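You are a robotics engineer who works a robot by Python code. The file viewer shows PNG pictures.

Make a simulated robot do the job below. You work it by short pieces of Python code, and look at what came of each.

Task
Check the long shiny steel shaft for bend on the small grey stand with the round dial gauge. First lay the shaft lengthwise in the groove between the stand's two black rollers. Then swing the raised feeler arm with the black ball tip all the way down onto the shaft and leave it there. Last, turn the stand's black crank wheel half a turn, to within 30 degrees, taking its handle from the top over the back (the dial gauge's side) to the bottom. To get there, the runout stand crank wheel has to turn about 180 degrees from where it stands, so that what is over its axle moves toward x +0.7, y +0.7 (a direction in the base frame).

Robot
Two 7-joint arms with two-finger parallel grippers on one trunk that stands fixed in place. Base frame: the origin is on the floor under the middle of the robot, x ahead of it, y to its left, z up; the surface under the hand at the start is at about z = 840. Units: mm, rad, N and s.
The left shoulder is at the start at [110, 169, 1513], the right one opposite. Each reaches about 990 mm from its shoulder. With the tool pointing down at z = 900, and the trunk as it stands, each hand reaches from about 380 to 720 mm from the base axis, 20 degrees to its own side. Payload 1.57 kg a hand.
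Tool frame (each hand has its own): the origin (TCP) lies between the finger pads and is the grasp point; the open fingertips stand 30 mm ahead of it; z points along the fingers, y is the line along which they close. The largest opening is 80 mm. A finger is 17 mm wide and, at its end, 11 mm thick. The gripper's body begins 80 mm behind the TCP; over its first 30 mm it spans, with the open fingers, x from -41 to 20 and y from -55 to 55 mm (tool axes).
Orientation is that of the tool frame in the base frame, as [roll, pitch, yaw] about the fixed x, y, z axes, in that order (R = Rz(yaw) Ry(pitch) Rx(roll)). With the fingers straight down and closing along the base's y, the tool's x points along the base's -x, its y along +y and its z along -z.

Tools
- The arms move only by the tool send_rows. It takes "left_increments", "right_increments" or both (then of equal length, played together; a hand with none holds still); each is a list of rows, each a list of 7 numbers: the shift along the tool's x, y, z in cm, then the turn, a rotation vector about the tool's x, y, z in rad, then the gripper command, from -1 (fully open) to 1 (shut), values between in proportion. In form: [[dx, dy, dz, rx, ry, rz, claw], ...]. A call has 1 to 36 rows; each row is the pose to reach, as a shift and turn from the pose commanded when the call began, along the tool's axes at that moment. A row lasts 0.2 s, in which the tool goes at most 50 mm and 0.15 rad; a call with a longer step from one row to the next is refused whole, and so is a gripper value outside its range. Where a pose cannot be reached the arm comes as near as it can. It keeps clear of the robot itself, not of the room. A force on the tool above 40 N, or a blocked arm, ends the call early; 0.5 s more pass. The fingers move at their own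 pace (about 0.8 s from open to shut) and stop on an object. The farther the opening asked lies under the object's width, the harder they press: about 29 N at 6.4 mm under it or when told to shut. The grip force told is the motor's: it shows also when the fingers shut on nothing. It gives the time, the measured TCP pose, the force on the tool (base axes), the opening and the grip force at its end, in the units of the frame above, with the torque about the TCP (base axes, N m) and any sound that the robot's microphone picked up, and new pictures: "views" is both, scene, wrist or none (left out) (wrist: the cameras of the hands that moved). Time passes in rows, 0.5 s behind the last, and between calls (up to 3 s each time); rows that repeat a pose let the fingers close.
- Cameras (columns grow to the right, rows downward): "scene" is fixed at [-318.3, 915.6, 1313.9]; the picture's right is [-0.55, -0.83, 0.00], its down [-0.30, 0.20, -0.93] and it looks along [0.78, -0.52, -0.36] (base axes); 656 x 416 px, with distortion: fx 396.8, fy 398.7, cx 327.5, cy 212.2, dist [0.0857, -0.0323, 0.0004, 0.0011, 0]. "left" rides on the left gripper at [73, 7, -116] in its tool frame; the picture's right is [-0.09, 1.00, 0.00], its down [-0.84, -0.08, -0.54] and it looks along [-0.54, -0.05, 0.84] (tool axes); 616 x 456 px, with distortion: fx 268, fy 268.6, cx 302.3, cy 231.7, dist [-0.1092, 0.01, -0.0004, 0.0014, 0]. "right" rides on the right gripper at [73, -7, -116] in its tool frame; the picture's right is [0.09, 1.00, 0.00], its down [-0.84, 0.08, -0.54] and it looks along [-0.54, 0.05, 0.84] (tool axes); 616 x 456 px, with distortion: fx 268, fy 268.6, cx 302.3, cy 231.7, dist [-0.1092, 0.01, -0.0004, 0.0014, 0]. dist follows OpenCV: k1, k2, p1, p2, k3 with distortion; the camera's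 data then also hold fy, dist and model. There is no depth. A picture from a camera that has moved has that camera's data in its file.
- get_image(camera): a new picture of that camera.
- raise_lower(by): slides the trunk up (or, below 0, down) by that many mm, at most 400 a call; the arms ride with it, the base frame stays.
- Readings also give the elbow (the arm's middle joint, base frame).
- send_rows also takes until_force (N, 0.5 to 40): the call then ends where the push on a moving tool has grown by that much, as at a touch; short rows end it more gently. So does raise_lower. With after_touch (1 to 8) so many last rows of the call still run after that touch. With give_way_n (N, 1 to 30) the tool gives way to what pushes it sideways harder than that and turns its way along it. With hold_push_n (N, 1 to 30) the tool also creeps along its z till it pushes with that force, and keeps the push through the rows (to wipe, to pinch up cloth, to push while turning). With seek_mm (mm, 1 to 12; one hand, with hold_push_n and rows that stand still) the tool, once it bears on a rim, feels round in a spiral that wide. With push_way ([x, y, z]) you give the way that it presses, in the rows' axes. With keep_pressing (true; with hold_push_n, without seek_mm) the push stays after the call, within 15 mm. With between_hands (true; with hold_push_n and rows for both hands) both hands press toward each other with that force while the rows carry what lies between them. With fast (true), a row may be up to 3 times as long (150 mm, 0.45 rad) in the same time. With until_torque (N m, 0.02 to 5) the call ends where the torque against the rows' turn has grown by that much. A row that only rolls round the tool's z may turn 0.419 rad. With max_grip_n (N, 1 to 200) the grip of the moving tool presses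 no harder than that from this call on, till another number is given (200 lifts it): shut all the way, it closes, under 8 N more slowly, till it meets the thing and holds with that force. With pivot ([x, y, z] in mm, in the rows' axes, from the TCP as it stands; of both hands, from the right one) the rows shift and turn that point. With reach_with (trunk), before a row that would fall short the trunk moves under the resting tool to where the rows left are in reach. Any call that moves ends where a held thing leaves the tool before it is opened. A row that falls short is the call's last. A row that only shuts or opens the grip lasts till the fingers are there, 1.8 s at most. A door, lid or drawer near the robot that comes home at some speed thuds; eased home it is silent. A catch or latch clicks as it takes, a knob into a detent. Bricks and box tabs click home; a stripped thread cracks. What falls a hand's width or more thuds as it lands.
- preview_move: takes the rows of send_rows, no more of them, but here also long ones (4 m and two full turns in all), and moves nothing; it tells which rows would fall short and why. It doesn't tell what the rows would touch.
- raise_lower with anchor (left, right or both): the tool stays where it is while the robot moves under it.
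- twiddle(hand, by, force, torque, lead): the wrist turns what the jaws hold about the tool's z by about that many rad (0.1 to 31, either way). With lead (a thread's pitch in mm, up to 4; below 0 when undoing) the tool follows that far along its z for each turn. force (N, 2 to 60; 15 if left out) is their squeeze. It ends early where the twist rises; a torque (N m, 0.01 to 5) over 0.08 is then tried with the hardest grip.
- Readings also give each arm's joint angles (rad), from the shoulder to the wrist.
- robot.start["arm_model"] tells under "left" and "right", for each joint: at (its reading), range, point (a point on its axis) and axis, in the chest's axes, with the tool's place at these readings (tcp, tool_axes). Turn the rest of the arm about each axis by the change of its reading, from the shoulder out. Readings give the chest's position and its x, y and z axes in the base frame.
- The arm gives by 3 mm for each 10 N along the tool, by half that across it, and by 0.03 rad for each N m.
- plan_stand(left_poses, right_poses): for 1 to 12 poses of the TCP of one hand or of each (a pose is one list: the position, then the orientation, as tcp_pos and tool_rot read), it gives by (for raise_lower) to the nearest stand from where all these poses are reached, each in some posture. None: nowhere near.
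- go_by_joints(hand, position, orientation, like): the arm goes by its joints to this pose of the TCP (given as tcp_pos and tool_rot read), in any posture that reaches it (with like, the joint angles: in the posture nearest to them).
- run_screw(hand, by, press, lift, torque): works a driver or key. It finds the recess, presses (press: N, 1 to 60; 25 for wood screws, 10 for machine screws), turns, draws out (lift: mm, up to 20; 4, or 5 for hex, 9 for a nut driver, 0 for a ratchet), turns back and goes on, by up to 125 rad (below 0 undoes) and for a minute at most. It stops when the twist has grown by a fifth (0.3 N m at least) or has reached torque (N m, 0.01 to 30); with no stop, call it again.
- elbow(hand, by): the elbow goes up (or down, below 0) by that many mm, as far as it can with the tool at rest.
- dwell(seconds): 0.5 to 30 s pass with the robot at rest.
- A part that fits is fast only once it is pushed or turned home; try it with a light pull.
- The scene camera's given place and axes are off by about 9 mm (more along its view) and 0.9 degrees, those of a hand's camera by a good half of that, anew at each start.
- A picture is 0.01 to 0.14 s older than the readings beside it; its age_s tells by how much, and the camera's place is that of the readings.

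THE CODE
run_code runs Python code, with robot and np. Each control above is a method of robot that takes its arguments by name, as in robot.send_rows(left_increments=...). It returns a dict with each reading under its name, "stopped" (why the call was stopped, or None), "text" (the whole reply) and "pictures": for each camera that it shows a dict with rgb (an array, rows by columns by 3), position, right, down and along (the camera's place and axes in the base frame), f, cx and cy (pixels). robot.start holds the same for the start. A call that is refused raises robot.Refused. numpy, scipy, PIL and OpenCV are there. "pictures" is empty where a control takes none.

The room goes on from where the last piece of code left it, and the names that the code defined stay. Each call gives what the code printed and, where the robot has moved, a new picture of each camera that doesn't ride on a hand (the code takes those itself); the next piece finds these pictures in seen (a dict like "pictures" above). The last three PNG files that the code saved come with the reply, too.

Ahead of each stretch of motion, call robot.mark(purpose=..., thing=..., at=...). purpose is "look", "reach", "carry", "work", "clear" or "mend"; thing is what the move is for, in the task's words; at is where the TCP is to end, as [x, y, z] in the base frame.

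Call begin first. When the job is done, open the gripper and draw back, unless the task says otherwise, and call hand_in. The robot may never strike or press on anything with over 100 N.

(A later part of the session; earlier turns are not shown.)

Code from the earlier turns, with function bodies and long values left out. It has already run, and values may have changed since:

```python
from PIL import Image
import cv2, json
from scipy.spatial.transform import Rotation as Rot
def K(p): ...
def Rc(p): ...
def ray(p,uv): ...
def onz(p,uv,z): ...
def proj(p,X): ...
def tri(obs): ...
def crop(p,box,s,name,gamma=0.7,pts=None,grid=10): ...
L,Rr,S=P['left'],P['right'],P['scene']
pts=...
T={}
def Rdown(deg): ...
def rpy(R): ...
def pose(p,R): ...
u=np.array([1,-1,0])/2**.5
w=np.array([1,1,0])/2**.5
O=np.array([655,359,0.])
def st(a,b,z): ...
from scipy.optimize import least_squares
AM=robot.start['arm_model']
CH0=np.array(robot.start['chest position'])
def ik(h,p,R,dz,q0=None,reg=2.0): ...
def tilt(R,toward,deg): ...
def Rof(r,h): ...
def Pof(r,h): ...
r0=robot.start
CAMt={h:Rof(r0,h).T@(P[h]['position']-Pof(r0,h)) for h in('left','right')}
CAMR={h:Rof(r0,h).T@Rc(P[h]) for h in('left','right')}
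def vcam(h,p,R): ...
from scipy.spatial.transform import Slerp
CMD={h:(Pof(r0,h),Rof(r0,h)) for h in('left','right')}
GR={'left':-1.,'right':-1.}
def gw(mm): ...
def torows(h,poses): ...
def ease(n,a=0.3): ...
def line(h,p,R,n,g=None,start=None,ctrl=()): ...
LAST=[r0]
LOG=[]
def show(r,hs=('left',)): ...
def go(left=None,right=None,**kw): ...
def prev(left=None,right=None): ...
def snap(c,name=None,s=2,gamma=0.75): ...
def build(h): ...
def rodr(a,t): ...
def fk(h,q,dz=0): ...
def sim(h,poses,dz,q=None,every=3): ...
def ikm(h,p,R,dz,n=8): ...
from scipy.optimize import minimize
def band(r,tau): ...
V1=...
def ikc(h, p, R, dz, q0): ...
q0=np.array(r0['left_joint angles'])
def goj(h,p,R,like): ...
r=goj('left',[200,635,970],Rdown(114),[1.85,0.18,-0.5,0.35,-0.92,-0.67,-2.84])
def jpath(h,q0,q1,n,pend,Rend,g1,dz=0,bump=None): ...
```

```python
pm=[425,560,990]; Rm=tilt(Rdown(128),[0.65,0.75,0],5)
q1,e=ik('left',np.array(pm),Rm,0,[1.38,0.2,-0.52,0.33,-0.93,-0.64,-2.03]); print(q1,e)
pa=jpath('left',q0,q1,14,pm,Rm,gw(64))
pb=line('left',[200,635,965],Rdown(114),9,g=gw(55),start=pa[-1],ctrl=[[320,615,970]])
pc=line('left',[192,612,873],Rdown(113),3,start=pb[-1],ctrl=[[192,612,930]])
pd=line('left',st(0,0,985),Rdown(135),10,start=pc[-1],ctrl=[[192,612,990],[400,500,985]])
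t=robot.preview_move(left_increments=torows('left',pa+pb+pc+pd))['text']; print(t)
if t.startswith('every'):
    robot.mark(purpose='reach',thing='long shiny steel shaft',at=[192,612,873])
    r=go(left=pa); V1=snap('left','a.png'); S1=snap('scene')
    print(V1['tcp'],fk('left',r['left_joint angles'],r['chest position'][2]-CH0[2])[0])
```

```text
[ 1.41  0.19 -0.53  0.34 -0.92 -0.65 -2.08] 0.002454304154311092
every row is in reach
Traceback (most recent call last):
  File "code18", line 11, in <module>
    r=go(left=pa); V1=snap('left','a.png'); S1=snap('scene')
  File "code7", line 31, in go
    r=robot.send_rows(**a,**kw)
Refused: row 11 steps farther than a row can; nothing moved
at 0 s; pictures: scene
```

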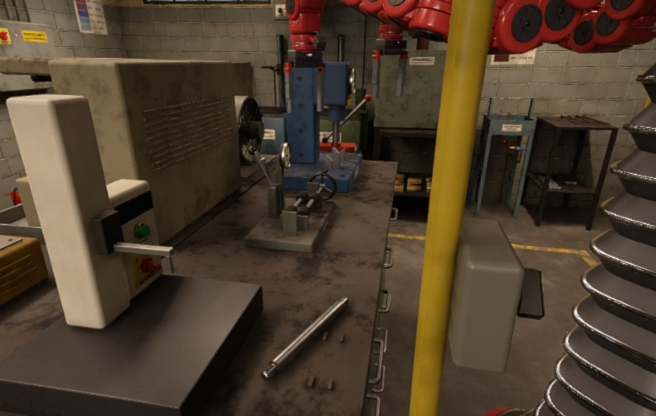

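```python
def resample(h,dense,n,a=0.25,start=None):
    D=[start if start else (*CMD[h],GR[h])]+list(dense)
    ps=np.array([d[0] for d in D]); Rs=Rot.from_matrix([d[1] for d in D]); gs=np.array([d[2] for d in D])
    ds=np.hypot(np.linalg.norm(np.diff(ps,axis=0),axis=1),300*(Rs[1:]*Rs[:-1].inv()).magnitude())+1e-6
    c=np.r_[0,np.cumsum(ds)]; c/=c[-1]; sl=Slerp(c,Rs)
    return [(np.array([np.interp(s,c,ps[:,k]) for k in range(3)]),sl(s).as_matrix(),float(np.interp(s,c,gs))) for s in np.clip(ease(n,a),0,1)]
def steps(h,ps):
    D=[CMD[h]]+list(ps); return max(np.linalg.norm(b[0]-a[0]) for a,b in zip(D,D[1:])),max(Rot.from_matrix(b[1]@a[1].T).magnitude() for a,b in zip(D,D[1:]))
pa=resample('left',jpath('left',q0,q1,60,pm,Rm,gw(64)),15); print(steps('left',pa))
pd=line('left',st(0,0,985),Rdown(135),9,start=pc[-1],ctrl=[[192,612,990],[400,500,985]])
t=robot.preview_move(left_increments=torows('left',pa+pb+pc+pd))['text']; print(t)
if t.startswith('every'):
    robot.mark(purpose='reach',thing='long shiny steel shaft',at=[192,612,873])
    r=go(left=pa); V1=snap('left','a.png'); S1=snap('scene')
    print(V1['tcp'],fk('left',r['left_joint angles'],r['chest position'][2]-CH0[2])[0])
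```

```text
(np.float64(45.466116968215594), 0.13286188113225245)
every row is in reach
t 4.5 stopped None
left pos [421.2 559.4 993.8] err [-3.8 -0.6  3.8] roterr [-0.04 -0.02  0.19] F [-0.4, 0.3, -0.1] T [0.0, 0.0, -0.02] w 64.1 0.0 
  q [1.335, 0.195, -0.485, 0.365, -0.878, -0.668, -2.117] elbow [336.7, 364.9, 1204.4] chest [3.3, 2.3, 1428.9]
  | left joints allow a turn about the tool's z of: [0.873, -5.061]
Traceback (most recent call last):
  File "code19", line 15, in <module>
    r=go(left=pa); V1=snap('left','a.png'); S1=snap('scene')
                      ~~~~^^^^^^^^^^^^^^^^
  File "code7", line 44, in snap
    if c!='scene': p['tcp']=Pof(r,c); p['R']=Rof(r,c); p['width']=r[c+'_width']
                            ~~~^^^^^
  File "code6", line 3, in Pof
    def Pof(r,h): return np.array(r[h+'_tcp_pos'],float)
                                  ~^^^^^^^^^^^^^^
KeyError: 'left_tcp_pos'
at 4 s; pictures: scene
```

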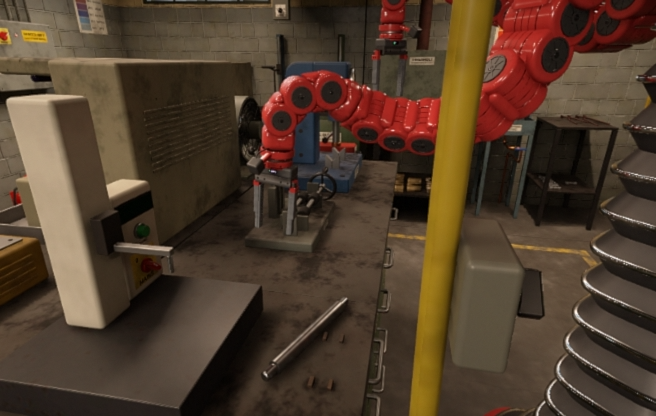

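```python
def snap(c,name=None,s=2,gamma=0.75):
    r=robot.get_image(camera=c); p=r['pictures'][c]; r=LAST[0]
    if c!='scene': p['tcp']=Pof(r,c); p['R']=Rof(r,c); p['width']=r[c+'_width']
    if name: crop(p,(0,0,p['rgb'].shape[1],p['rgb'].shape[0]),s,name,gamma=gamma,grid=40)
    return p
V1=snap('left','a.png'); S1=snap('scene')
print(V1['tcp'],fk('left',r['left_joint angles'],r['chest position'][2]-CH0[2])[0])
print(V1['R'].T@(V1['position']-V1['tcp']),CAMt['left'],np.degrees(Rot.from_matrix(V1['R'].T@Rc(V1)@CAMR['left'].T).as_rotvec()))
print(r['text'])
CMD['left']=(Pof(r,'left'),CMD['left'][1])
```

```text
[421.2 559.4 993.8] [418.4  561.21 996.13]
[  73.48    6.18 -114.93] [  74.3     6.94 -115.82] [ 0.16 -0.04 -0.05]
time_s: 4.5
left_tcp_pos: [421.2, 559.4, 993.8]
left_tool_rot: [3.056, -0.016, 2.238]
left_wrist_force: [-0.4, 0.3, -0.1]
left_wrist_torque: [0.0, 0.0, -0.02]
left_width: 64.1
left_gripper_force: 0.0
left_joint angles: [1.335, 0.195, -0.485, 0.365, -0.878, -0.668, -2.117]
left_elbow: [336.7, 364.9, 1204.4]
right_tcp_pos: [585.0, 103.5, 1243.3]
right_tool_rot: [-3.14, -0.001, 3.141]
right_wrist_force: [0.4, 0.9, -0.6]
right_wrist_torque: [0.02, 0.01, -0.01]
right_width: 80.2
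right_gripper_force: 0.1
right_joint angles: [0.302, 0.632, -0.515, 0.084, 0.314, -0.684, 0.855]
right_elbow: [453.0, -43.2, 1465.5]
left joints allow a turn about the tool's z of: [0.873, -5.061]
trunk travel left (down, up): [-827.0, 63.0]
chest position: [3.3, 2.3, 1428.9]
chest axes: [[1.0, 0.0, -0.0027], [0.0, 1.0, -0.0012], [0.0027, 0.0012, 1.0]]
at 4 s; pictures: a.png
```

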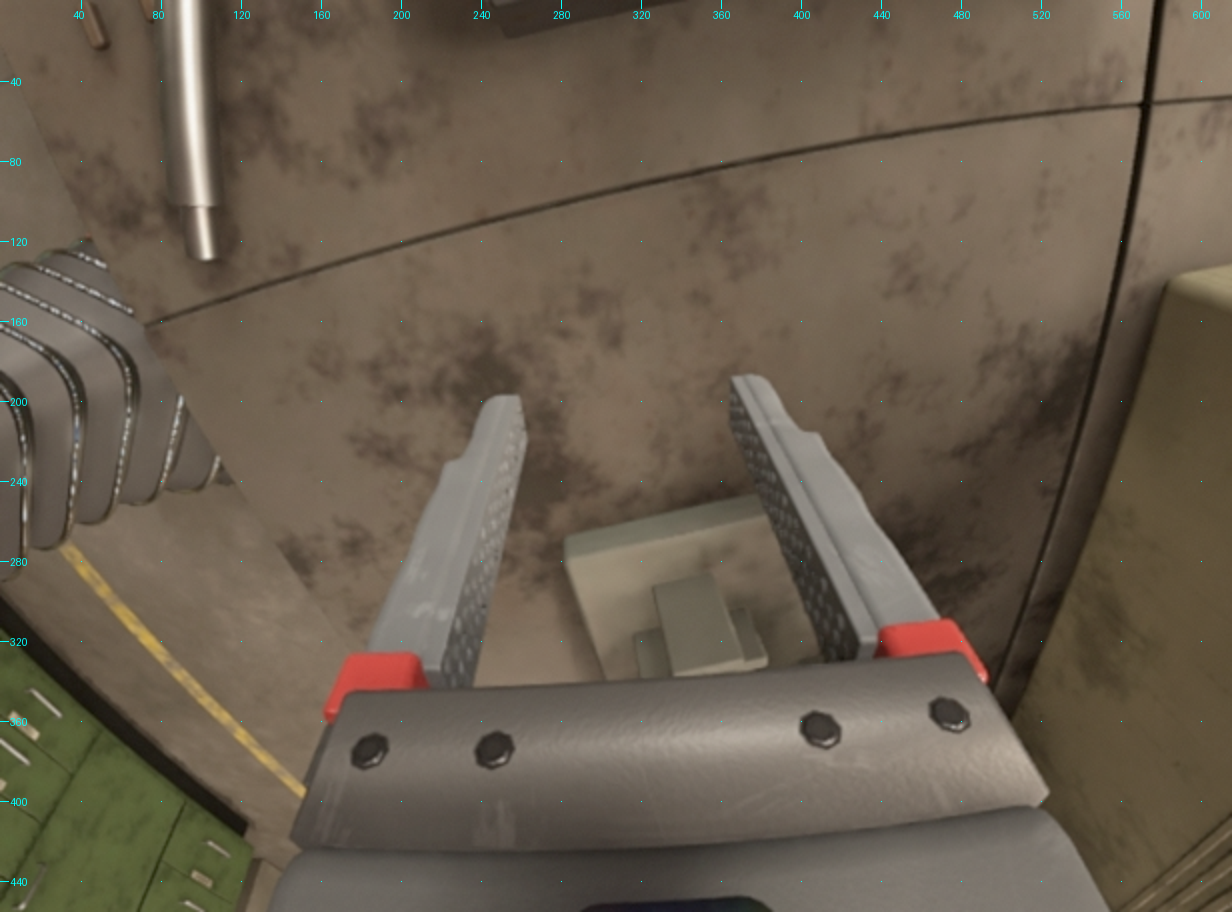

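```python
for D in (500,550,600,650):
    print('  ',D,proj(V1,[[-318+.627*D,916-.779*D,z] for z in (780,850,900)]).round(0).tolist(), 'box far', proj(V1,[[-318+.528*D*1.17,916-.849*D*1.17,1314-0.72*D]]).round(0).tolist())
print(tri([(V1,(100.5,128)),(S,(344.5,301))]),onz(V1,(100.5,128),851),onz(S,(344.5,301),851))
print(tri([(V1,(49,22)),(S,(342.5,333.5))]),onz(V1,(49,22),843))
print(tri([(V1,(282.3,282)),(L,(345.5,19))]))
print(tri([(V1,(573,52)),(L,(553.5,99))]),tri([(V1,(573,52)),(Rr,(609.5,172))]))
print(onz(V1,(82,100),851)-onz(V1,(109,100),851))
```

```text
500 [[-95.0, -45.0], [-694.0, -376.0], [-6123.0, -3273.0]] box far [[-11498.0, -2512.0]]
   550 [[-41.0, 28.0], [-195.0, -21.0], [-984.0, -337.0]] box far [[-473.0, 107.0]]
   600 [[-18.0, 75.0], [-88.0, 75.0], [-256.0, 45.0]] box far [[-111.0, 195.0]]
   650 [[-0.0, 116.0], [-51.0, 129.0], [-115.0, 139.0]] box far [[-46.0, 225.0]]
(array([250.27, 490.9 , 841.31]), [3.7, 3.7]) [253.17 491.52 851.  ] [237.23 504.21 851.  ]
(array([172.63, 554.3 , 836.55]), [1.1, 1.1]) [176.79 554.65 843.  ]
(array([490.  , 429.06, 868.08]), [1.3, 1.3])
(array([616.09, 821.59, 834.67]), [1.7, 1.7]) (array([606.3 , 812.6 , 849.83]), [4.2, 4.2])
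[-23.43 -12.01   0.  ]
at 4 s; pictures: none, as the robot has not moved
```

```python
pb=resample('left',line('left',[194,625,962],Rdown(113),40,g=gw(52),ctrl=[[315,610,970]]),9); print(steps('left',pb))
pc=line('left',[203,604,873],Rdown(113),4,start=pb[-1],ctrl=[[203,604,930]])
t=robot.preview_move(left_increments=torows('left',pb+pc))['text']; print(t)
if t.startswith('every'):
    robot.mark(purpose='reach',thing='long shiny steel shaft',at=[203,604,873])
    r=go(left=pb); V2=snap('left','a.png'); S2=snap('scene')
```

```text
(np.float64(35.520805819910095), 0.04110233048107738)
every row is in reach
t 7.0 stopped None
left pos [194.4 626.8 959.9] err [ 0.4  1.8 -2.1] roterr [ 0.04  0.05 -0.07] F [-0.1, -0.1, -0.5] T [0.0, -0.01, -0.03] w 51.1 0.1 
  q [1.833, 0.168, -0.489, 0.365, -0.93, -0.67, -2.899] elbow [221.9, 433.1, 1188.4] chest [2.8, 2.6, 1428.5]
  | left joints allow a turn about the tool's z of: [0.0, -5.76]
at 7 s; pictures: scene, a.png
```

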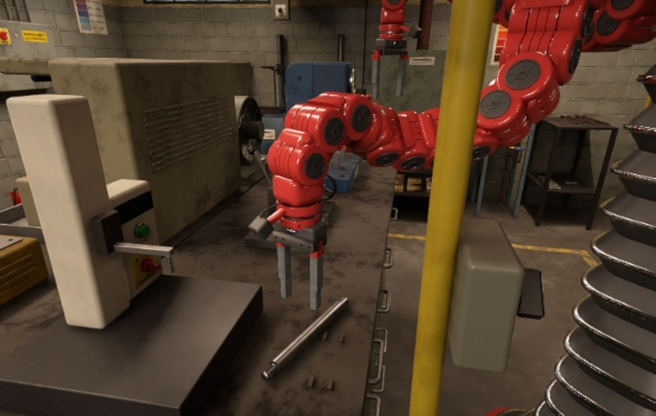

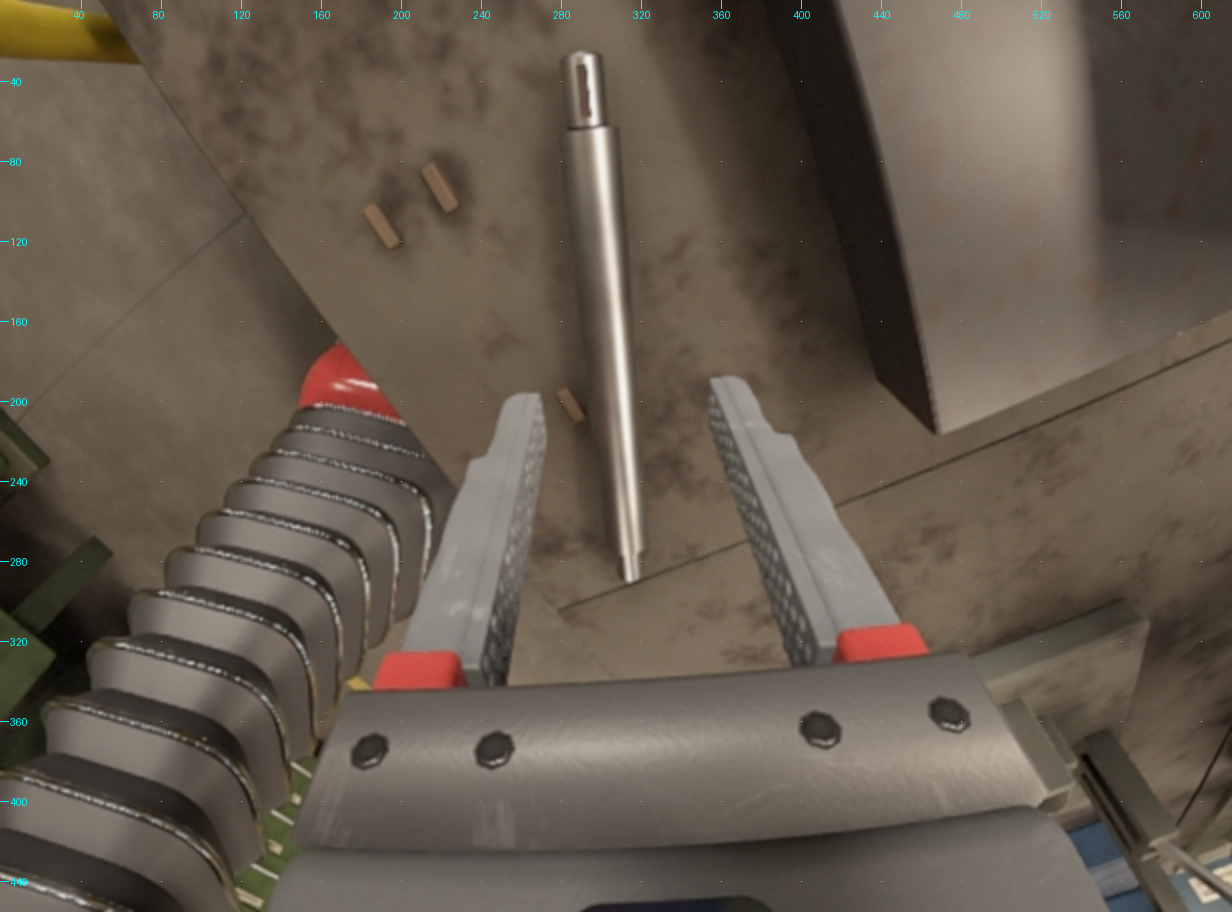

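```python
crop(V2,(255,15,385,125),8,'a.png')
crop(V2,(240,175,395,315),7,'b.png')
def ortho(p,x0,x1,y0,y1,z=840,res=1.0):
    xs=np.arange(x0,x1,res); ys=np.arange(y0,y1,res); X,Y=np.meshgrid(xs,ys)
    Pw=np.stack([X.ravel(),Y.ravel(),np.full(X.size,z)],1); Xc=(Pw-p['position'])@Rc(p)
    x=Xc[:,0]/Xc[:,2]; y=Xc[:,1]/Xc[:,2]; r2=x*x+y*y; k1,k2,p1,p2,_=p['dist']; f=1+k1*r2+k2*r2*r2
    U=(x*f+2*p1*x*y+p2*(r2+2*x*x))*p['f']+p['cx']; V=(y*f+p1*(r2+2*y*y)+2*p2*x*y)*p['fy']+p['cy']
    U[(Xc[:,2]<=0)]=-100
    return cv2.remap(p['rgb'],U.reshape(X.shape).astype(np.float32),V.reshape(X.shape).astype(np.float32),cv2.INTER_CUBIC)
OI=[ortho(p,50,950,0,900) for p in (L,Rr,V1,V2)]
M=np.vstack([np.hstack(OI[:2]),np.hstack(OI[2:])]); Image.fromarray((255*(M/255.)**0.7).astype(np.uint8)).resize((1350,1350)).save('c.png')
```

```text
at 7 s; pictures: a.png, b.png, c.png
```

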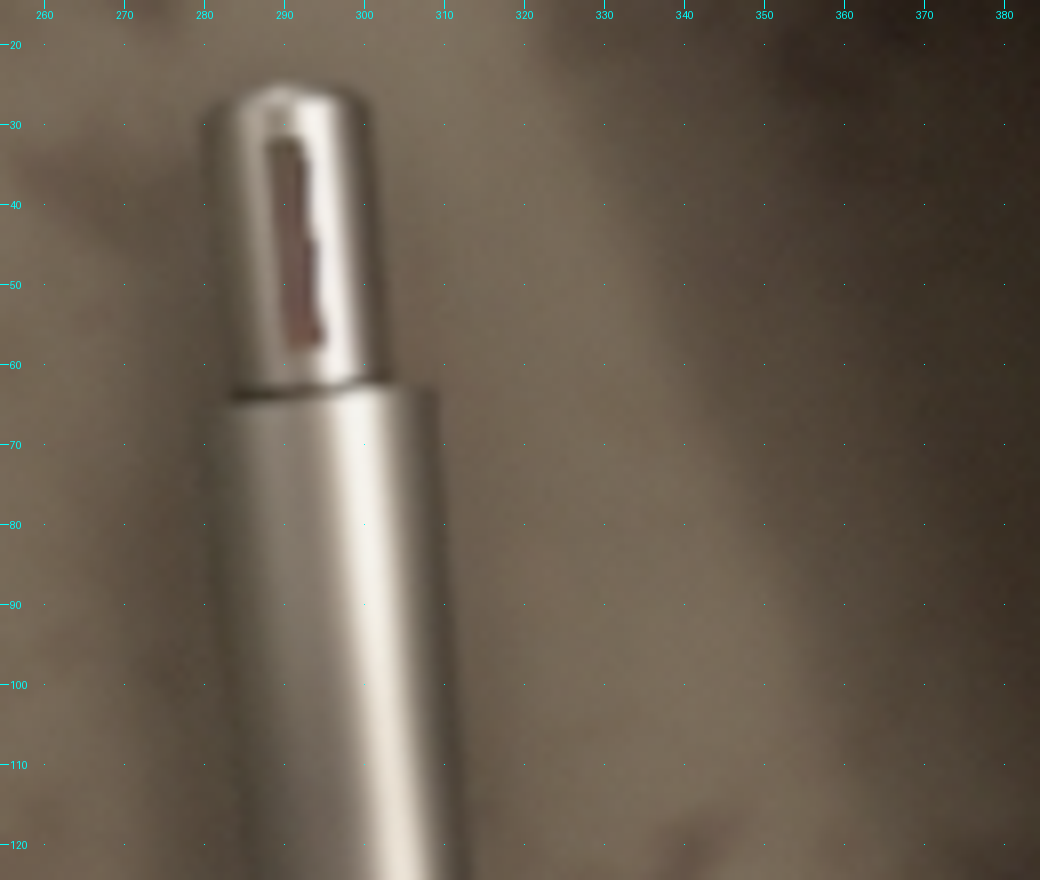

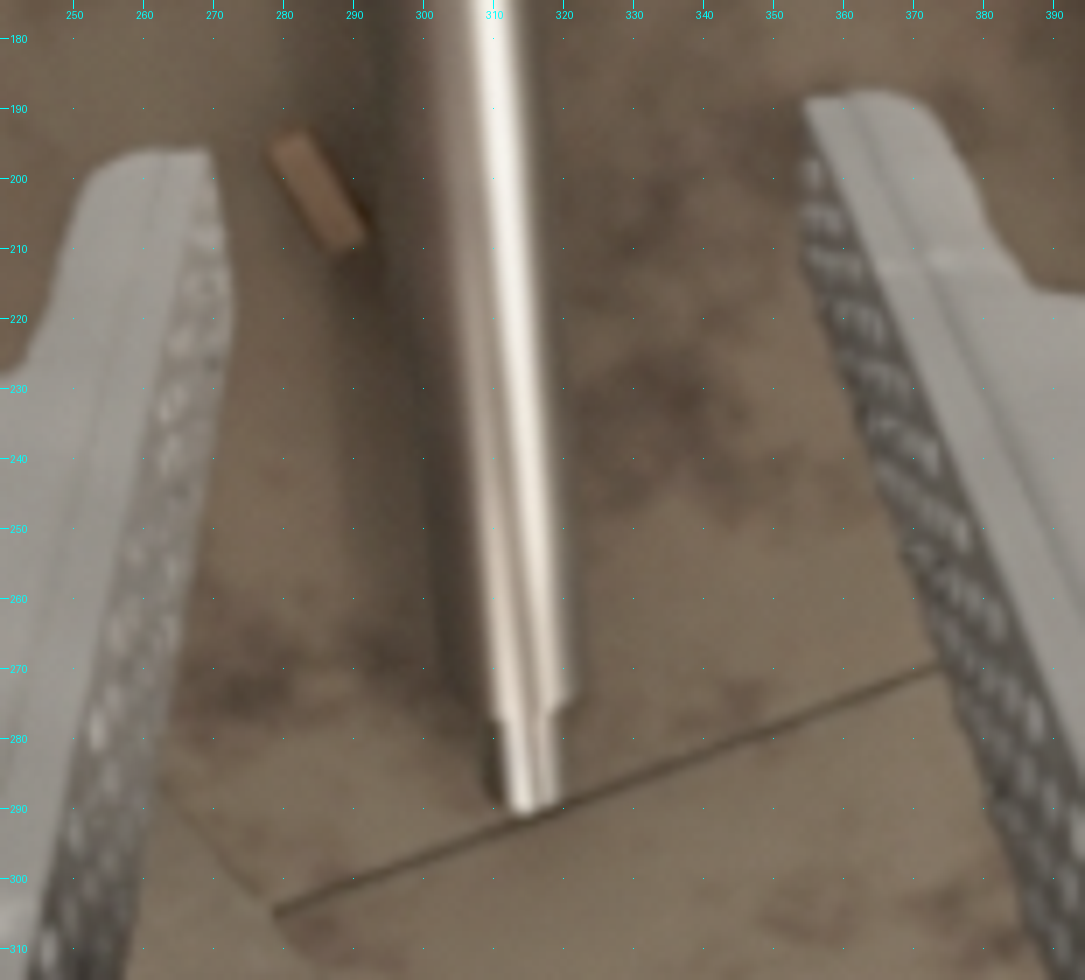

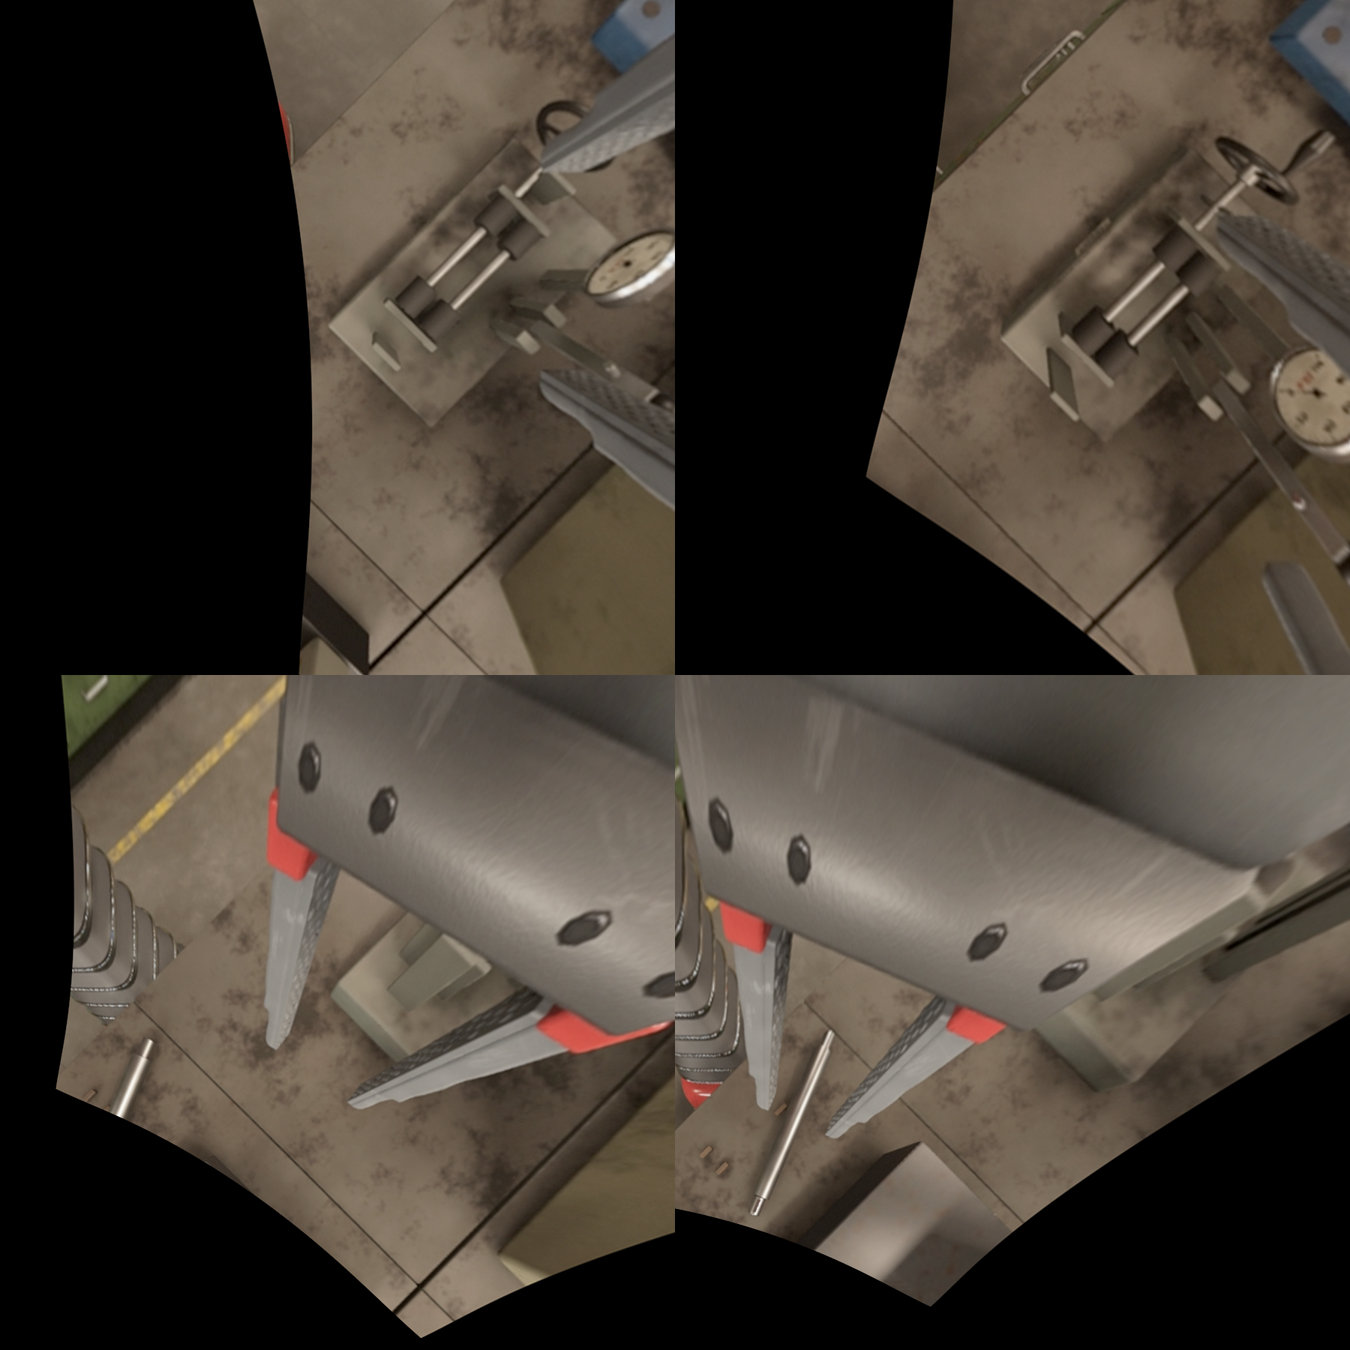

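```python
def gmask(p,cam):
    m=np.full(p['rgb'].shape[:2],255,np.uint8)
    if cam=='left':
        hw=p.get('width',80)/2
        a=312-1.66*hw; b=312+1.66*hw; a2=328-2.95*hw; b2=325+2.95*hw
        cv2.fillPoly(m,[np.int32([[a+6,192],[a+8,225],[a2+4,345],[a2-70,360],[a2-70,320],[a2-55,320],[a-42,226],[a-22,192]])],0)
        cv2.fillPoly(m,[np.int32([[b-5,183],[b-6,215],[b2-12,335],[b2+80,340],[b2+62,303],[b2+52,303],[b+48,213],[b+22,183]])],0)
        cv2.fillPoly(m,[np.int32([[165,340],[490,320],[560,456],[120,456]])],0)
    if cam=='right':
        cv2.fillPoly(m,[np.int32([[242,195],[243,230],[185,385],[435,395],[370,235],[370,207],[398,207],[425,248],[495,365],[520,400],[530,456],[70,456],[100,350],[128,348],[190,230],[215,195]])],0)
    if p.get('mask') is not None:
        for poly in p['mask']: cv2.fillPoly(m,[np.int32(poly)],0)
    # stand and other things standing on the bench
    for box in [((-175,175),(-72,122),(840,866)),((-145,145),(-45,45),(860,942)),((-30,110),(55,160),(860,1080)),((170,275),(-65,30),(860,955)),((340,700),(-95,210),(840,900))]:
        C=np.array([st(a,b,z) for a in np.linspace(*box[0],9) for b in np.linspace(*box[1],5) for z in box[2]])
        Xc=(C-p['position'])@Rc(p); C=C[(Xc[:,2]>10)&(np.hypot(Xc[:,0],Xc[:,1])<2.3*Xc[:,2])]
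        if len(C)>2: cv2.fillConvexPoly(m,cv2.convexHull(proj(p,C).astype(np.int32)),0)
    return m
BOX=(0,1000,0,900)
def prep(p,cam):
    g=cv2.cvtColor(ortho(p,*BOX),cv2.COLOR_RGB2GRAY).astype(np.float32); g=np.log(g+10)
    q=dict(p); q['rgb']=gmask(p,cam); m=ortho(q,*BOX)>250
    X,Y=np.meshgrid(np.arange(*BOX[:2]),np.arange(*BOX[2:])); m&=(X+Y>665)&(X+Y<1470)
    m&=~((X-Y<-300)&(X+Y>930)) ; m&=~((abs((X-203)*.92+(Y-604)*.39)<28)&(abs(-(X-203)*.39+(Y-604)*.92)<150))
    return cv2.GaussianBlur(g,(0,0),1.6)-cv2.GaussianBlur(g,(0,0),7),m
def match(A,B,hw=20,sr=22,stp=24,th=0.8):
    (ga,ma),(gb,mb)=A,B; out=[]
    for y in range(hw+sr,ga.shape[0]-hw-sr,stp):
        for x in range(hw+sr,ga.shape[1]-hw-sr,stp):
            if not ma[y-hw:y+hw+1,x-hw:x+hw+1].all() or not mb[y-hw:y+hw+1,x-hw:x+hw+1].all(): continue
            t=ga[y-hw:y+hw+1,x-hw:x+hw+1]; gx=np.diff(t,axis=1)[1:]; gy=np.diff(t,axis=0)[:,1:]
            ev=np.linalg.eigvalsh([[np.sum(gx*gx),np.sum(gx*gy)],[np.sum(gx*gy),np.sum(gy*gy)]])
            if ev[0]<0.25*ev[1]: continue
            c=cv2.matchTemplate(gb[y-hw-sr:y+hw+sr+1,x-hw-sr:x+hw+sr+1],t,cv2.TM_CCOEFF_NORMED); j,i=np.unravel_index(c.argmax(),c.shape)
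            if c[j,i]<th or min(i,j)==0 or max(i,j)==2*sr: continue
            dx=(c[j,i-1]-c[j,i+1])/(2*(c[j,i-1]-2*c[j,i]+c[j,i+1])); dy=(c[j-1,i]-c[j+1,i])/(2*(c[j-1,i]-2*c[j,i]+c[j+1,i]))
            out.append(((x,y),(x+i-sr+dx,y+j-sr+dy)))
    return out
L['tcp']=Pof(r0,'left');L['R']=Rof(r0,'left');L['width']=80.1
VIEWS={'L':(L,'left'),'R':(Rr,'right'),'S':(S,'scene')}; PR={k:prep(*v) for k,v in VIEWS.items()}; PM=[]
def pair(a,b):
    ms=match(PR[a],PR[b],th=0.7 if b=='S' else 0.8)
    if ms:
        A=np.array([m[0]+(840,) for m in ms],float);B=np.array([m[1]+(840,) for m in ms],float)
        PM.append((a,proj(VIEWS[a][0],A),b,proj(VIEWS[b][0],B))); print(a,b,len(ms),np.median(B-A,0))
def addview(k,p,cam='left'):
    old=list(VIEWS); VIEWS[k]=(p,cam); PR[k]=prep(p,cam)
    for o in old: pair(k,o)
pair('L','R');pair('L','S');pair('R','S');addview('V1',V1);addview('V2',V2)
nm={id(L):'L',id(Rr):'R',id(S):'S'}
PTS={k:[(nm[id(p)],uv) for p,uv in o] for k,o in pts.items()}
PTS['A'].append(('V1',(282.3,282)))
FT=[((8.5,-25.55,30),(269.3,196)),((8.5,25.55,30),(354.3,188.7)),((8.5,-40.05,30),(245.5,198)),((8.5,40.05,30),(378.3,186.7))]
CAMt['left']=np.mean([v['R'].T@(v['position']-v['tcp']) for v in (L,V1,V2)],0); CAMR['left']=Rot.from_matrix([v['R'].T@Rc(v) for v in (L,V1,V2)]).mean().as_matrix()
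print(CAMt['left'],CAMR['left'].T.round(4).tolist())
CAMt['left']=np.array([73.2,6.8,-115.7])
c0=vcam('left',[0,0,0],np.eye(3)); print(proj(c0,[f[0] for f in FT])-np.array([f[1] for f in FT]))
def adj(p,d):
    q=dict(p); R=Rc(p); q['position']=p['position']+R@d[:3]; q['right'],q['down'],q['along']=(R@Rot.from_rotvec(d[3:]/1000).as_matrix()).T; return q
def und(p,uv): return np.c_[cv2.undistortPointsIter(np.array(uv,float).reshape(-1,1,2),K(p),np.array(p['dist'],float),None,None,(3,100,1e-9))[:,0],np.ones(len(uv))]
def BA(zprior=(840,3)):
    ks=[k for k in VIEWS if VIEWS[k][1]=='left']; U=[(a,und(VIEWS[a][0],ua),b,und(VIEWS[b][0],ub)) for a,ua,b,ub in PM]
    def cams(x):
        D={'left':x[0:6],'right':x[6:12],'scene':x[12:18]}
        return {k:adj(p,D[c]+(x[19+6*ks.index(k):25+6*ks.index(k)] if k in ks else 0)) for k,(p,c) in VIEWS.items()}
    def f(x):
        C=cams(x); z=x[18]; res=[]
        for a,na,b,nb in U:
            def hit(c,n): d=n@Rc(c).T; return (c['position']+d*((z-c['position'][2])/d[:,2])[:,None])[:,:2]
            e=(hit(C[a],na)-hit(C[b],nb)).ravel()/(2.0 if b=='S' else 0.7); res.append(e/(1+(e/2)**2)**0.45)
        for k,o in PTS.items():
            X,_=tri([(C[v],uv) for v,uv in o])
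            for v,uv in o: e=(proj(C[v],X)[0]-uv)/0.7; res.append(e/(1+(e/2)**2)**0.25)
        res.append((proj(adj(c0,x[:6]),[f[0] for f in FT])-np.array([f[1] for f in FT])).ravel()/np.tile([0.8,2.0],len(FT)))
        res+= [x[0:6]/[3,3,3,6,6,6],x[6:12]/[3,3,3,6,6,6],x[12:18]/[6,6,9,10,10,10],[(z-zprior[0])/zprior[1]],x[19:]/np.tile([.5,.5,.5,1.5,1.5,1.5],len(ks))]
        return np.concatenate(res)
    x=np.zeros(19+6*len(ks)); x[18]=840
    s=least_squares(f,x,diff_step=None,max_nfev=25); sd=np.sqrt(np.diag(np.linalg.inv(s.jac.T@s.jac)))
    print('left',s.x[:6],sd[:6],'\nright',s.x[6:12],'\nscene',s.x[12:18],'\nz',s.x[18],sd[18],'rms',np.sqrt(np.mean(s.fun**2)),'\n',s.x[19:].reshape(-1,6))
    return cams(s.x),s.x
C,xb=BA()
def table():
    for k,o in PTS.items():
        X,e=tri([(C[v],uv) for v,uv in o]); T[k]=X; print(k,X,e,'uw',round((X-O)@u,1),round((X-O)@w,1))
table()
```

```text
L R 122 [-1.99 -1.27  0.  ]
L S 88 [-17.38  11.18   0.  ]
R S 131 [-12.02   5.53   0.  ]
V1 L 54 [4.89 0.24 0.  ]
V1 R 66 [-1.24  7.7   0.  ]
V1 S 88 [-12.88  10.93   0.  ]
V2 L 20 [10.25 -0.08  0.  ]
V2 R 27 [2.74 7.06 0.  ]
V2 S 35 [-7.23 10.23  0.  ]
V2 V1 27 [ 6.81 -0.12  0.  ]
[  73.64    6.11 -115.63] [[-0.091, 0.9959, 0.0002], [-0.8368, -0.0764, -0.5422], [-0.5399, -0.0495, 0.8403]]
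[[-11.08  -1.92]
 [-10.08  -1.91]
 [-10.89  -1.76]
 [ -9.42  -1.83]]
left [-7.5  -0.1  -3.3   1.68  7.79 -0.83] [0.32 0.6  0.94 1.17 1.43 1.73] 
right [-2.72 -9.    6.19 -7.73  0.23  2.36] 
scene [ 2.4  -2.82  3.73  3.13  2.18 -6.74] 
z 836.9421123692385 1.0767062732266806 rms 0.3934987131210796 
 [[ 0.09  0.19 -0.35  0.54  0.07 -1.5 ]
 [-0.08 -0.09 -0.29 -0.92  1.22  1.02]
 [ 0.28  0.06  0.32  0.31 -0.04  0.54]]
A [486.5  424.74 865.08] [1.0, 0.7, 0.5, 1.2] uw -165.6 -72.7
B [615.25 555.05 865.77] [0.6, 0.7, 0.5] uw -166.7 110.5
C [722.5  189.63 865.9 ] [1.0, 1.5, 2.2] uw 167.5 -72.0
stop1a [541.57 436.65 937.22] [1.0, 0.5, 0.8] uw -135.1 -25.3
stop1b [568.16 464.27 936.33] [0.2, 0.3, 0.4] uw -135.8 13.0
dial [ 748.01  351.69 1037.74] [0.5, 0.3, 0.2] uw 70.9 60.6
ball [ 757.38  457.73 1064.81] [1.3, 1.1, 1.3] uw 2.6 142.2
stud [ 733.67  437.15 1039.9 ] [1.3, 1.5, 0.6] uw 0.4 110.9
post1 [699.79 429.14 962.34] [0.2, 0.5, 0.5] uw -17.9 81.3
post2 [727.6  402.98 960.23] [0.3, 0.7, 0.6] uw 20.2 82.4
axF1 [607.66 372.   912.69] [0.1, 0.1] uw -42.7 -24.3
axF2 [670.98 310.22 911.3 ] [0.5, 0.5] uw 45.8 -23.2
axB1 [634.75 398.58 913.79] [0.1, 0.1] uw -42.3 13.7
axB2 [697.39 336.57 912.2 ] [0.5, 0.5] uw 45.8 14.1
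br1a [558.   391.97 911.27] [0.0, 0.0] uw -91.9 -45.3
br1b [614.27 448.18 908.33] [0.0, 0.0] uw -91.9 34.3
br2a [691.12 260.73 908.75] [0.2, 0.2] uw 95.0 -43.9
br2b [745.66 316.19 909.24] [1.0, 1.0] uw 94.4 33.8
hub [769.34 208.45 913.48] [0.2, 0.2] uw 187.3 -25.6
htip [827.08 156.7  948.9 ] [0.5, 0.5] uw 264.7 -21.4
at 7 s; pictures: none, as the robot has not moved
```

```python
c=C['V2']; zt=xb[18]
print('near end top',tri([(c,(314.8,290.5)),(C['V1'],(100.5,129.5))]))
print('far end',tri([(c,(290,28)),(C['S'],(265.5,375.5))]))
print('near end',tri([(c,(314.5,286)),(C['S'],(343.5,301))]))
zc=zt+11
a=onz(c,(290,27.5),zc); b=onz(c,(314.5,290.5),zc+8); print(a,b,np.linalg.norm((a-b)[:2]),(a+b)/2,np.degrees(np.arctan2(*(a-b)[[1,0]])))
e1=onz(c,(280.5,70),zc);e2=onz(c,(309.7,68),zc); e3=onz(c,(305,270),zc); e4=onz(c,(322.3,269),zc)
print(np.linalg.norm(e1-e2),np.linalg.norm(e3-e4),(e1+e2)/2,(e3+e4)/2,np.degrees(np.arctan2(*(e1+e2-e3-e4)[[1,0]])))
print('journal dia',np.linalg.norm(onz(c,(279.5,35),zc)-onz(c,(301.3,34),zc)),'shoulders',onz(c,(295,63.5),zc+8),onz(c,(314,277),zc+11))
im=ortho(c,130,290,470,740,z=zc,res=0.25); Image.fromarray((255*(im/255.)**0.6).astype(np.uint8)).save('a.png')
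print('stop2',onz(C['L'],(263,216.5),937),onz(C['L'],(264.5,213.5),937), tri([(C['L'],(264.5,213.5)),(C['S'],(306.8,182.5))]))
```

```text
near end top (array([248.32, 488.05, 854.55]), [1.4, 1.4])
far end (array([147.81, 716.33, 851.59]), [1.1, 1.1])
near end (array([246.03, 492.51, 851.22]), [1.9, 1.9])
[147.96 718.01 847.94] [247.17 487.5  855.94] 250.95880128416832 [197.56 602.75 851.94] 113.28724834820308
22.224855685050194 19.53397346333524 [159.84 692.58 847.94] [238.25 510.85 847.94] 113.33870338933657
journal dia 15.855605488793396 shoulders [158.81 696.15 855.94] [238.63 509.61 858.94]
stop2 [761.91 272.92 937.  ] [756.43 276.38 937.  ] (array([756.54, 276.07, 936.5 ]), [0.3, 0.3])
at 7 s; pictures: a.png
```

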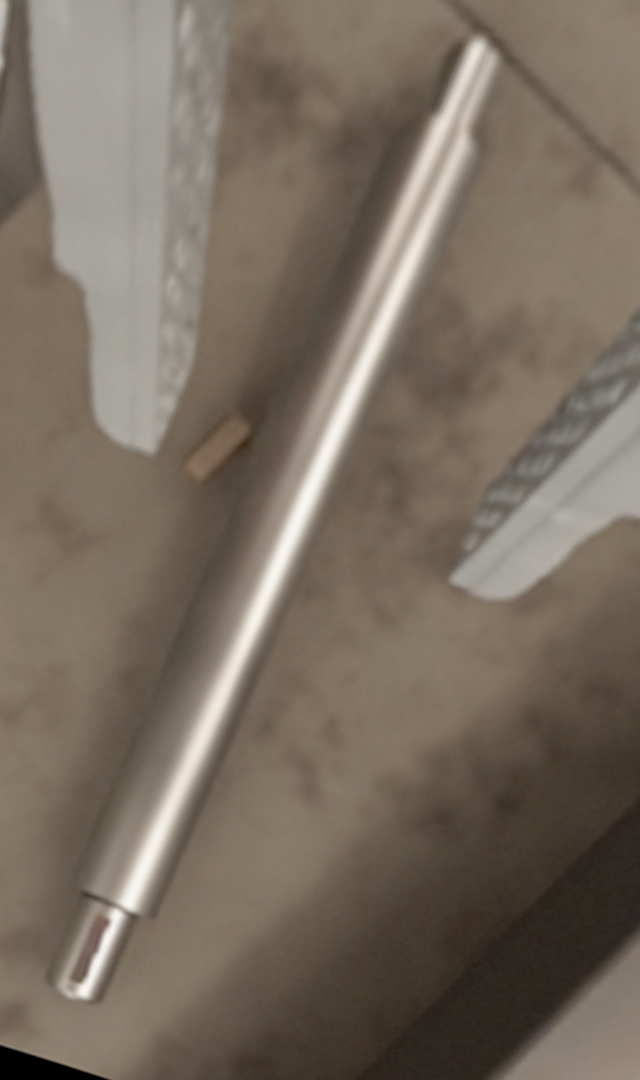

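```python
CMD['left']=((CMD['left'][0]+Pof(r,'left'))/2,CMD['left'][1])
Rg=Rdown(113.3); SC=np.array([198.5,603,849.5]); pg=SC+6*Rg[:,0]; pg[2]=873.5
pc=resample('left',line('left',pg,Rg,30,g=gw(40),ctrl=[pg+[0,0,60],pg+[0,0,30]]),7,a=0.4)
t=robot.preview_move(left_increments=torows('left',pc))['text']; print(t)
if t.startswith('every'):
    robot.mark(purpose='reach',thing='long shiny steel shaft',at=pg.round(0).tolist())
    r=go(left=pc); V3=snap('left','a.png'); S3=snap('scene'); crop(S3,(250,270,370,400),7,'b.png')
```

```text
every row is in reach
t 8.8 stopped None
left pos [196.3 608.5 872.2] err [ 0.17 -0.01 -1.3 ] roterr [ 0.11 -0.11  0.03] F [0.3, -0.2, -0.2] T [-0.01, 0.01, 0.01] w 39.1 0.1 
  q [1.916, 0.12, -0.466, 0.319, -0.862, -0.581, -2.838] elbow [214.1, 408.6, 1141.4] chest [4.3, 1.9, 1427.2]
  | left joints allow a turn about the tool's z of: [0.175, -5.76]
at 9 s; pictures: scene, a.png, b.png
```

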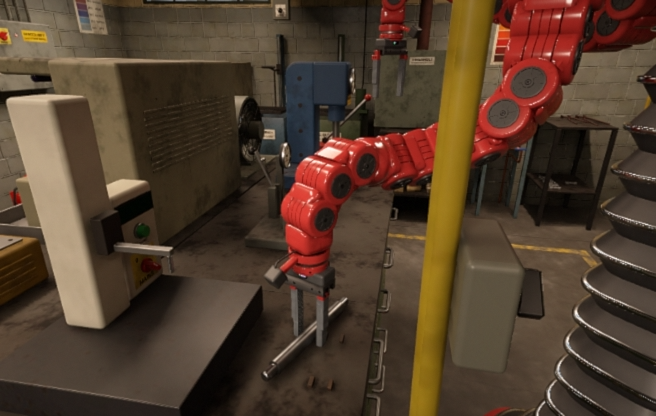

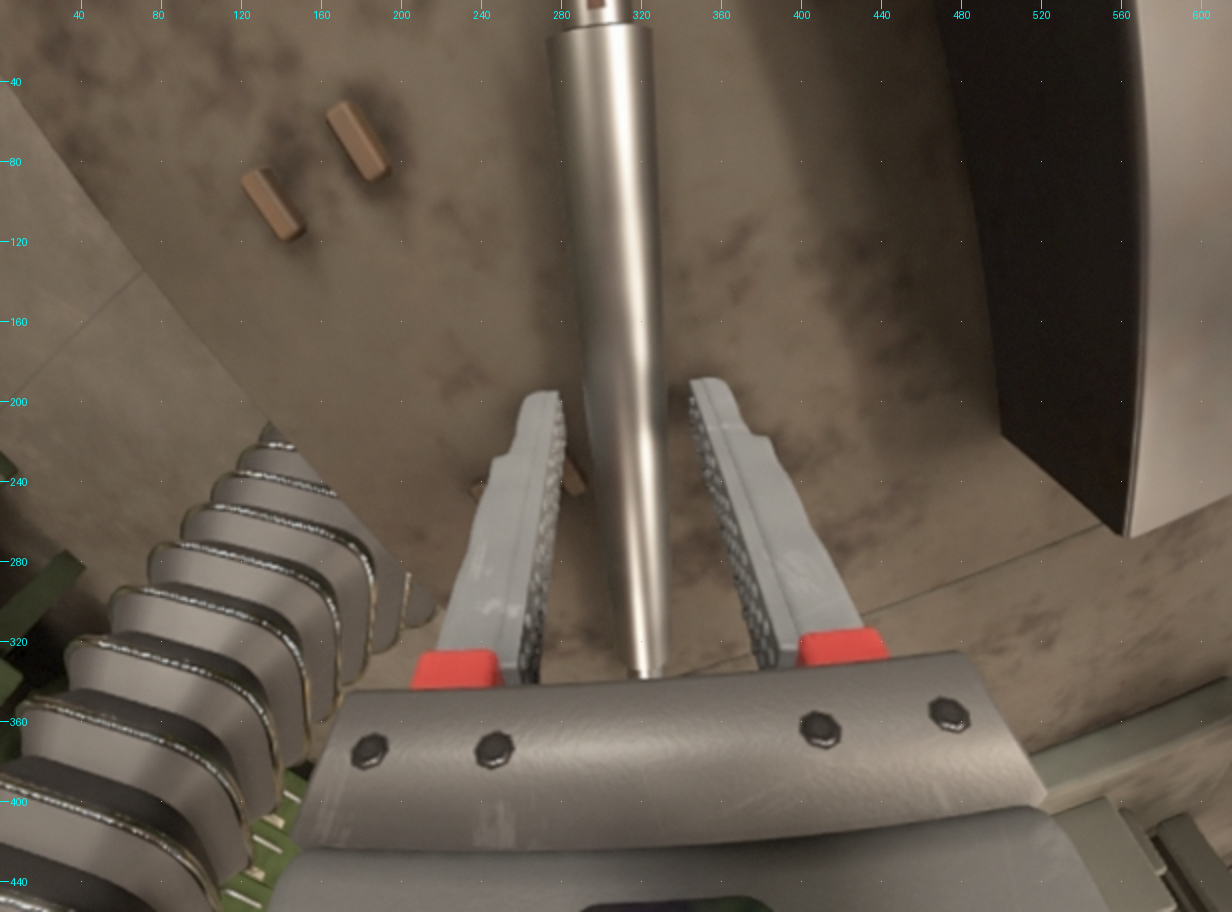

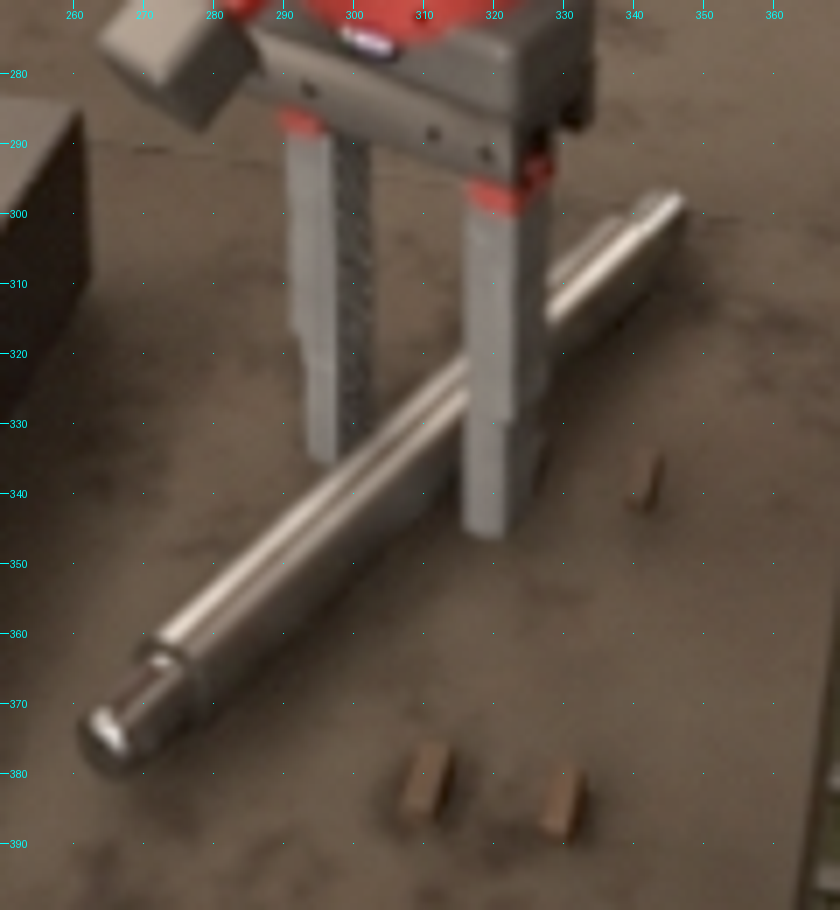

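```python
addview('V3',V3)
PTS['chock1']=[('V3',(179,69.3)),('V2',(219.5,92.7)),('S',(311,380))]
PTS['chock2']=[('V3',(135,101.3)),('V2',(190,112.5)),('S',(329.8,383))]
PTS['plateb']=[('V3',(500.5,217)),('V2',(438.5,189.5)),('S',(262.5,309.5))]
C,xb=BA(); table()
c=C['V3']
print('far shoulder top',tri([(c,(298.5,13.5)),(C['V2'],(294,63.5))]))
print('near shoulder top',tri([(c,(321.5,335)),(C['V2'],(314,277.3)),(C['V1'],(96,102.5))]))
for z in (846,849,852): print(z,np.linalg.norm(onz(c,(274.5,40),z)-onz(c,(326.3,36),z)),np.linalg.norm(onz(C['V2'],(280.5,70),z)-onz(C['V2'],(309.7,68),z)))
print('tips in scene',proj(C['S'],[V3['tcp']+V3['R']@[8.5,s*23,30] for s in (1,-1)]))
crop(V3,(255,0,345,60),10,'a.png'); crop(V3,(270,270,370,350),10,'b.png')
```

```text
V3 L 4 [15.55 -2.77  0.  ]
V3 R 11 [7.21 3.93 0.  ]
V3 S 19 [-3.15  8.44  0.  ]
V3 V1 11 [11.09 -1.78  0.  ]
V3 V2 17 [ 4.89 -1.61  0.  ]
left [-7.48 -0.07 -3.41  2.04  7.71 -1.04] [0.3  0.59 0.93 1.07 1.31 1.6 ] 
right [-2.97 -9.04  5.93 -7.64  0.18  2.45] 
scene [ 1.96 -2.47  2.75  3.25  2.7  -6.7 ] 
z 836.6987758055503 1.0266110342112584 rms 0.4176072211642424 
 [[ 0.08  0.24 -0.42  0.41  0.   -1.26]
 [-0.21 -0.26 -0.33 -0.92  1.2   1.33]
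 [-0.06 -0.    0.26  0.54  0.02  0.37]
 [ 0.5   0.15  0.14 -0.04  0.06 -0.39]]
A [486.32 424.78 864.85] [1.0, 0.7, 0.5, 1.2] uw -165.8 -72.8
B [615.2  555.17 865.54] [0.6, 0.7, 0.5] uw -166.9 110.6
C [722.46 189.41 865.71] [0.9, 1.5, 2.1] uw 167.6 -72.2
stop1a [541.46 436.7  937.04] [1.0, 0.5, 0.8] uw -135.2 -25.3
stop1b [568.07 464.34 936.15] [0.2, 0.3, 0.4] uw -135.9 13.0
dial [ 748.04  351.61 1037.67] [0.5, 0.3, 0.3] uw 71.0 60.6
ball [ 757.44  457.74 1064.75] [1.3, 1.1, 1.2] uw 2.6 142.3
stud [ 733.71  437.15 1039.82] [1.3, 1.5, 0.6] uw 0.4 110.9
post1 [699.79 429.13 962.2 ] [0.2, 0.5, 0.5] uw -17.9 81.3
post2 [727.61 402.94 960.1 ] [0.3, 0.7, 0.6] uw 20.3 82.4
axF1 [607.59 371.98 912.47] [0.1, 0.1] uw -42.7 -24.3
axF2 [670.97 310.14 911.08] [0.5, 0.5] uw 45.8 -23.3
axB1 [634.71 398.58 913.58] [0.1, 0.1] uw -42.3 13.6
axB2 [697.4  336.51 911.98] [0.5, 0.5] uw 45.9 14.1
br1a [557.9  391.97 911.05] [0.0, 0.0] uw -92.0 -45.3
br1b [614.21 448.22 908.11] [0.0, 0.0] uw -91.9 34.3
br2a [691.12 260.6  908.53] [0.2, 0.2] uw 95.1 -44.0
br2b [745.71 316.1  909.02] [1.0, 1.0] uw 94.5 33.8
hub [769.32 208.21 913.36] [0.2, 0.2] uw 187.5 -25.8
htip [827.05 156.41 948.82] [0.5, 0.5] uw 264.9 -21.6
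chock1 [106.57 658.02 843.77] [0.6, 0.6, 0.6] uw -599.2 -176.4
chock2 [ 85.19 636.42 843.96] [0.5, 0.4, 0.1] uw -599.1 -206.8
plateb [327.05 638.18 836.89] [0.0, 0.2, 0.2] uw -429.3 -34.5
far shoulder top (array([157.5 , 696.01, 855.9 ]), [0.2, 0.2])
near shoulder top (array([238.53, 510.39, 858.91]), [1.9, 0.9, 2.7])
846 23.984270435650366 22.423864264455553
849 23.491330970493447 22.13478763193979
852 22.998391505336528 21.845710999424053
tips in scene [[295.24 335.47]
 [315.99 344.98]]
at 9 s; pictures: a.png, b.png
```

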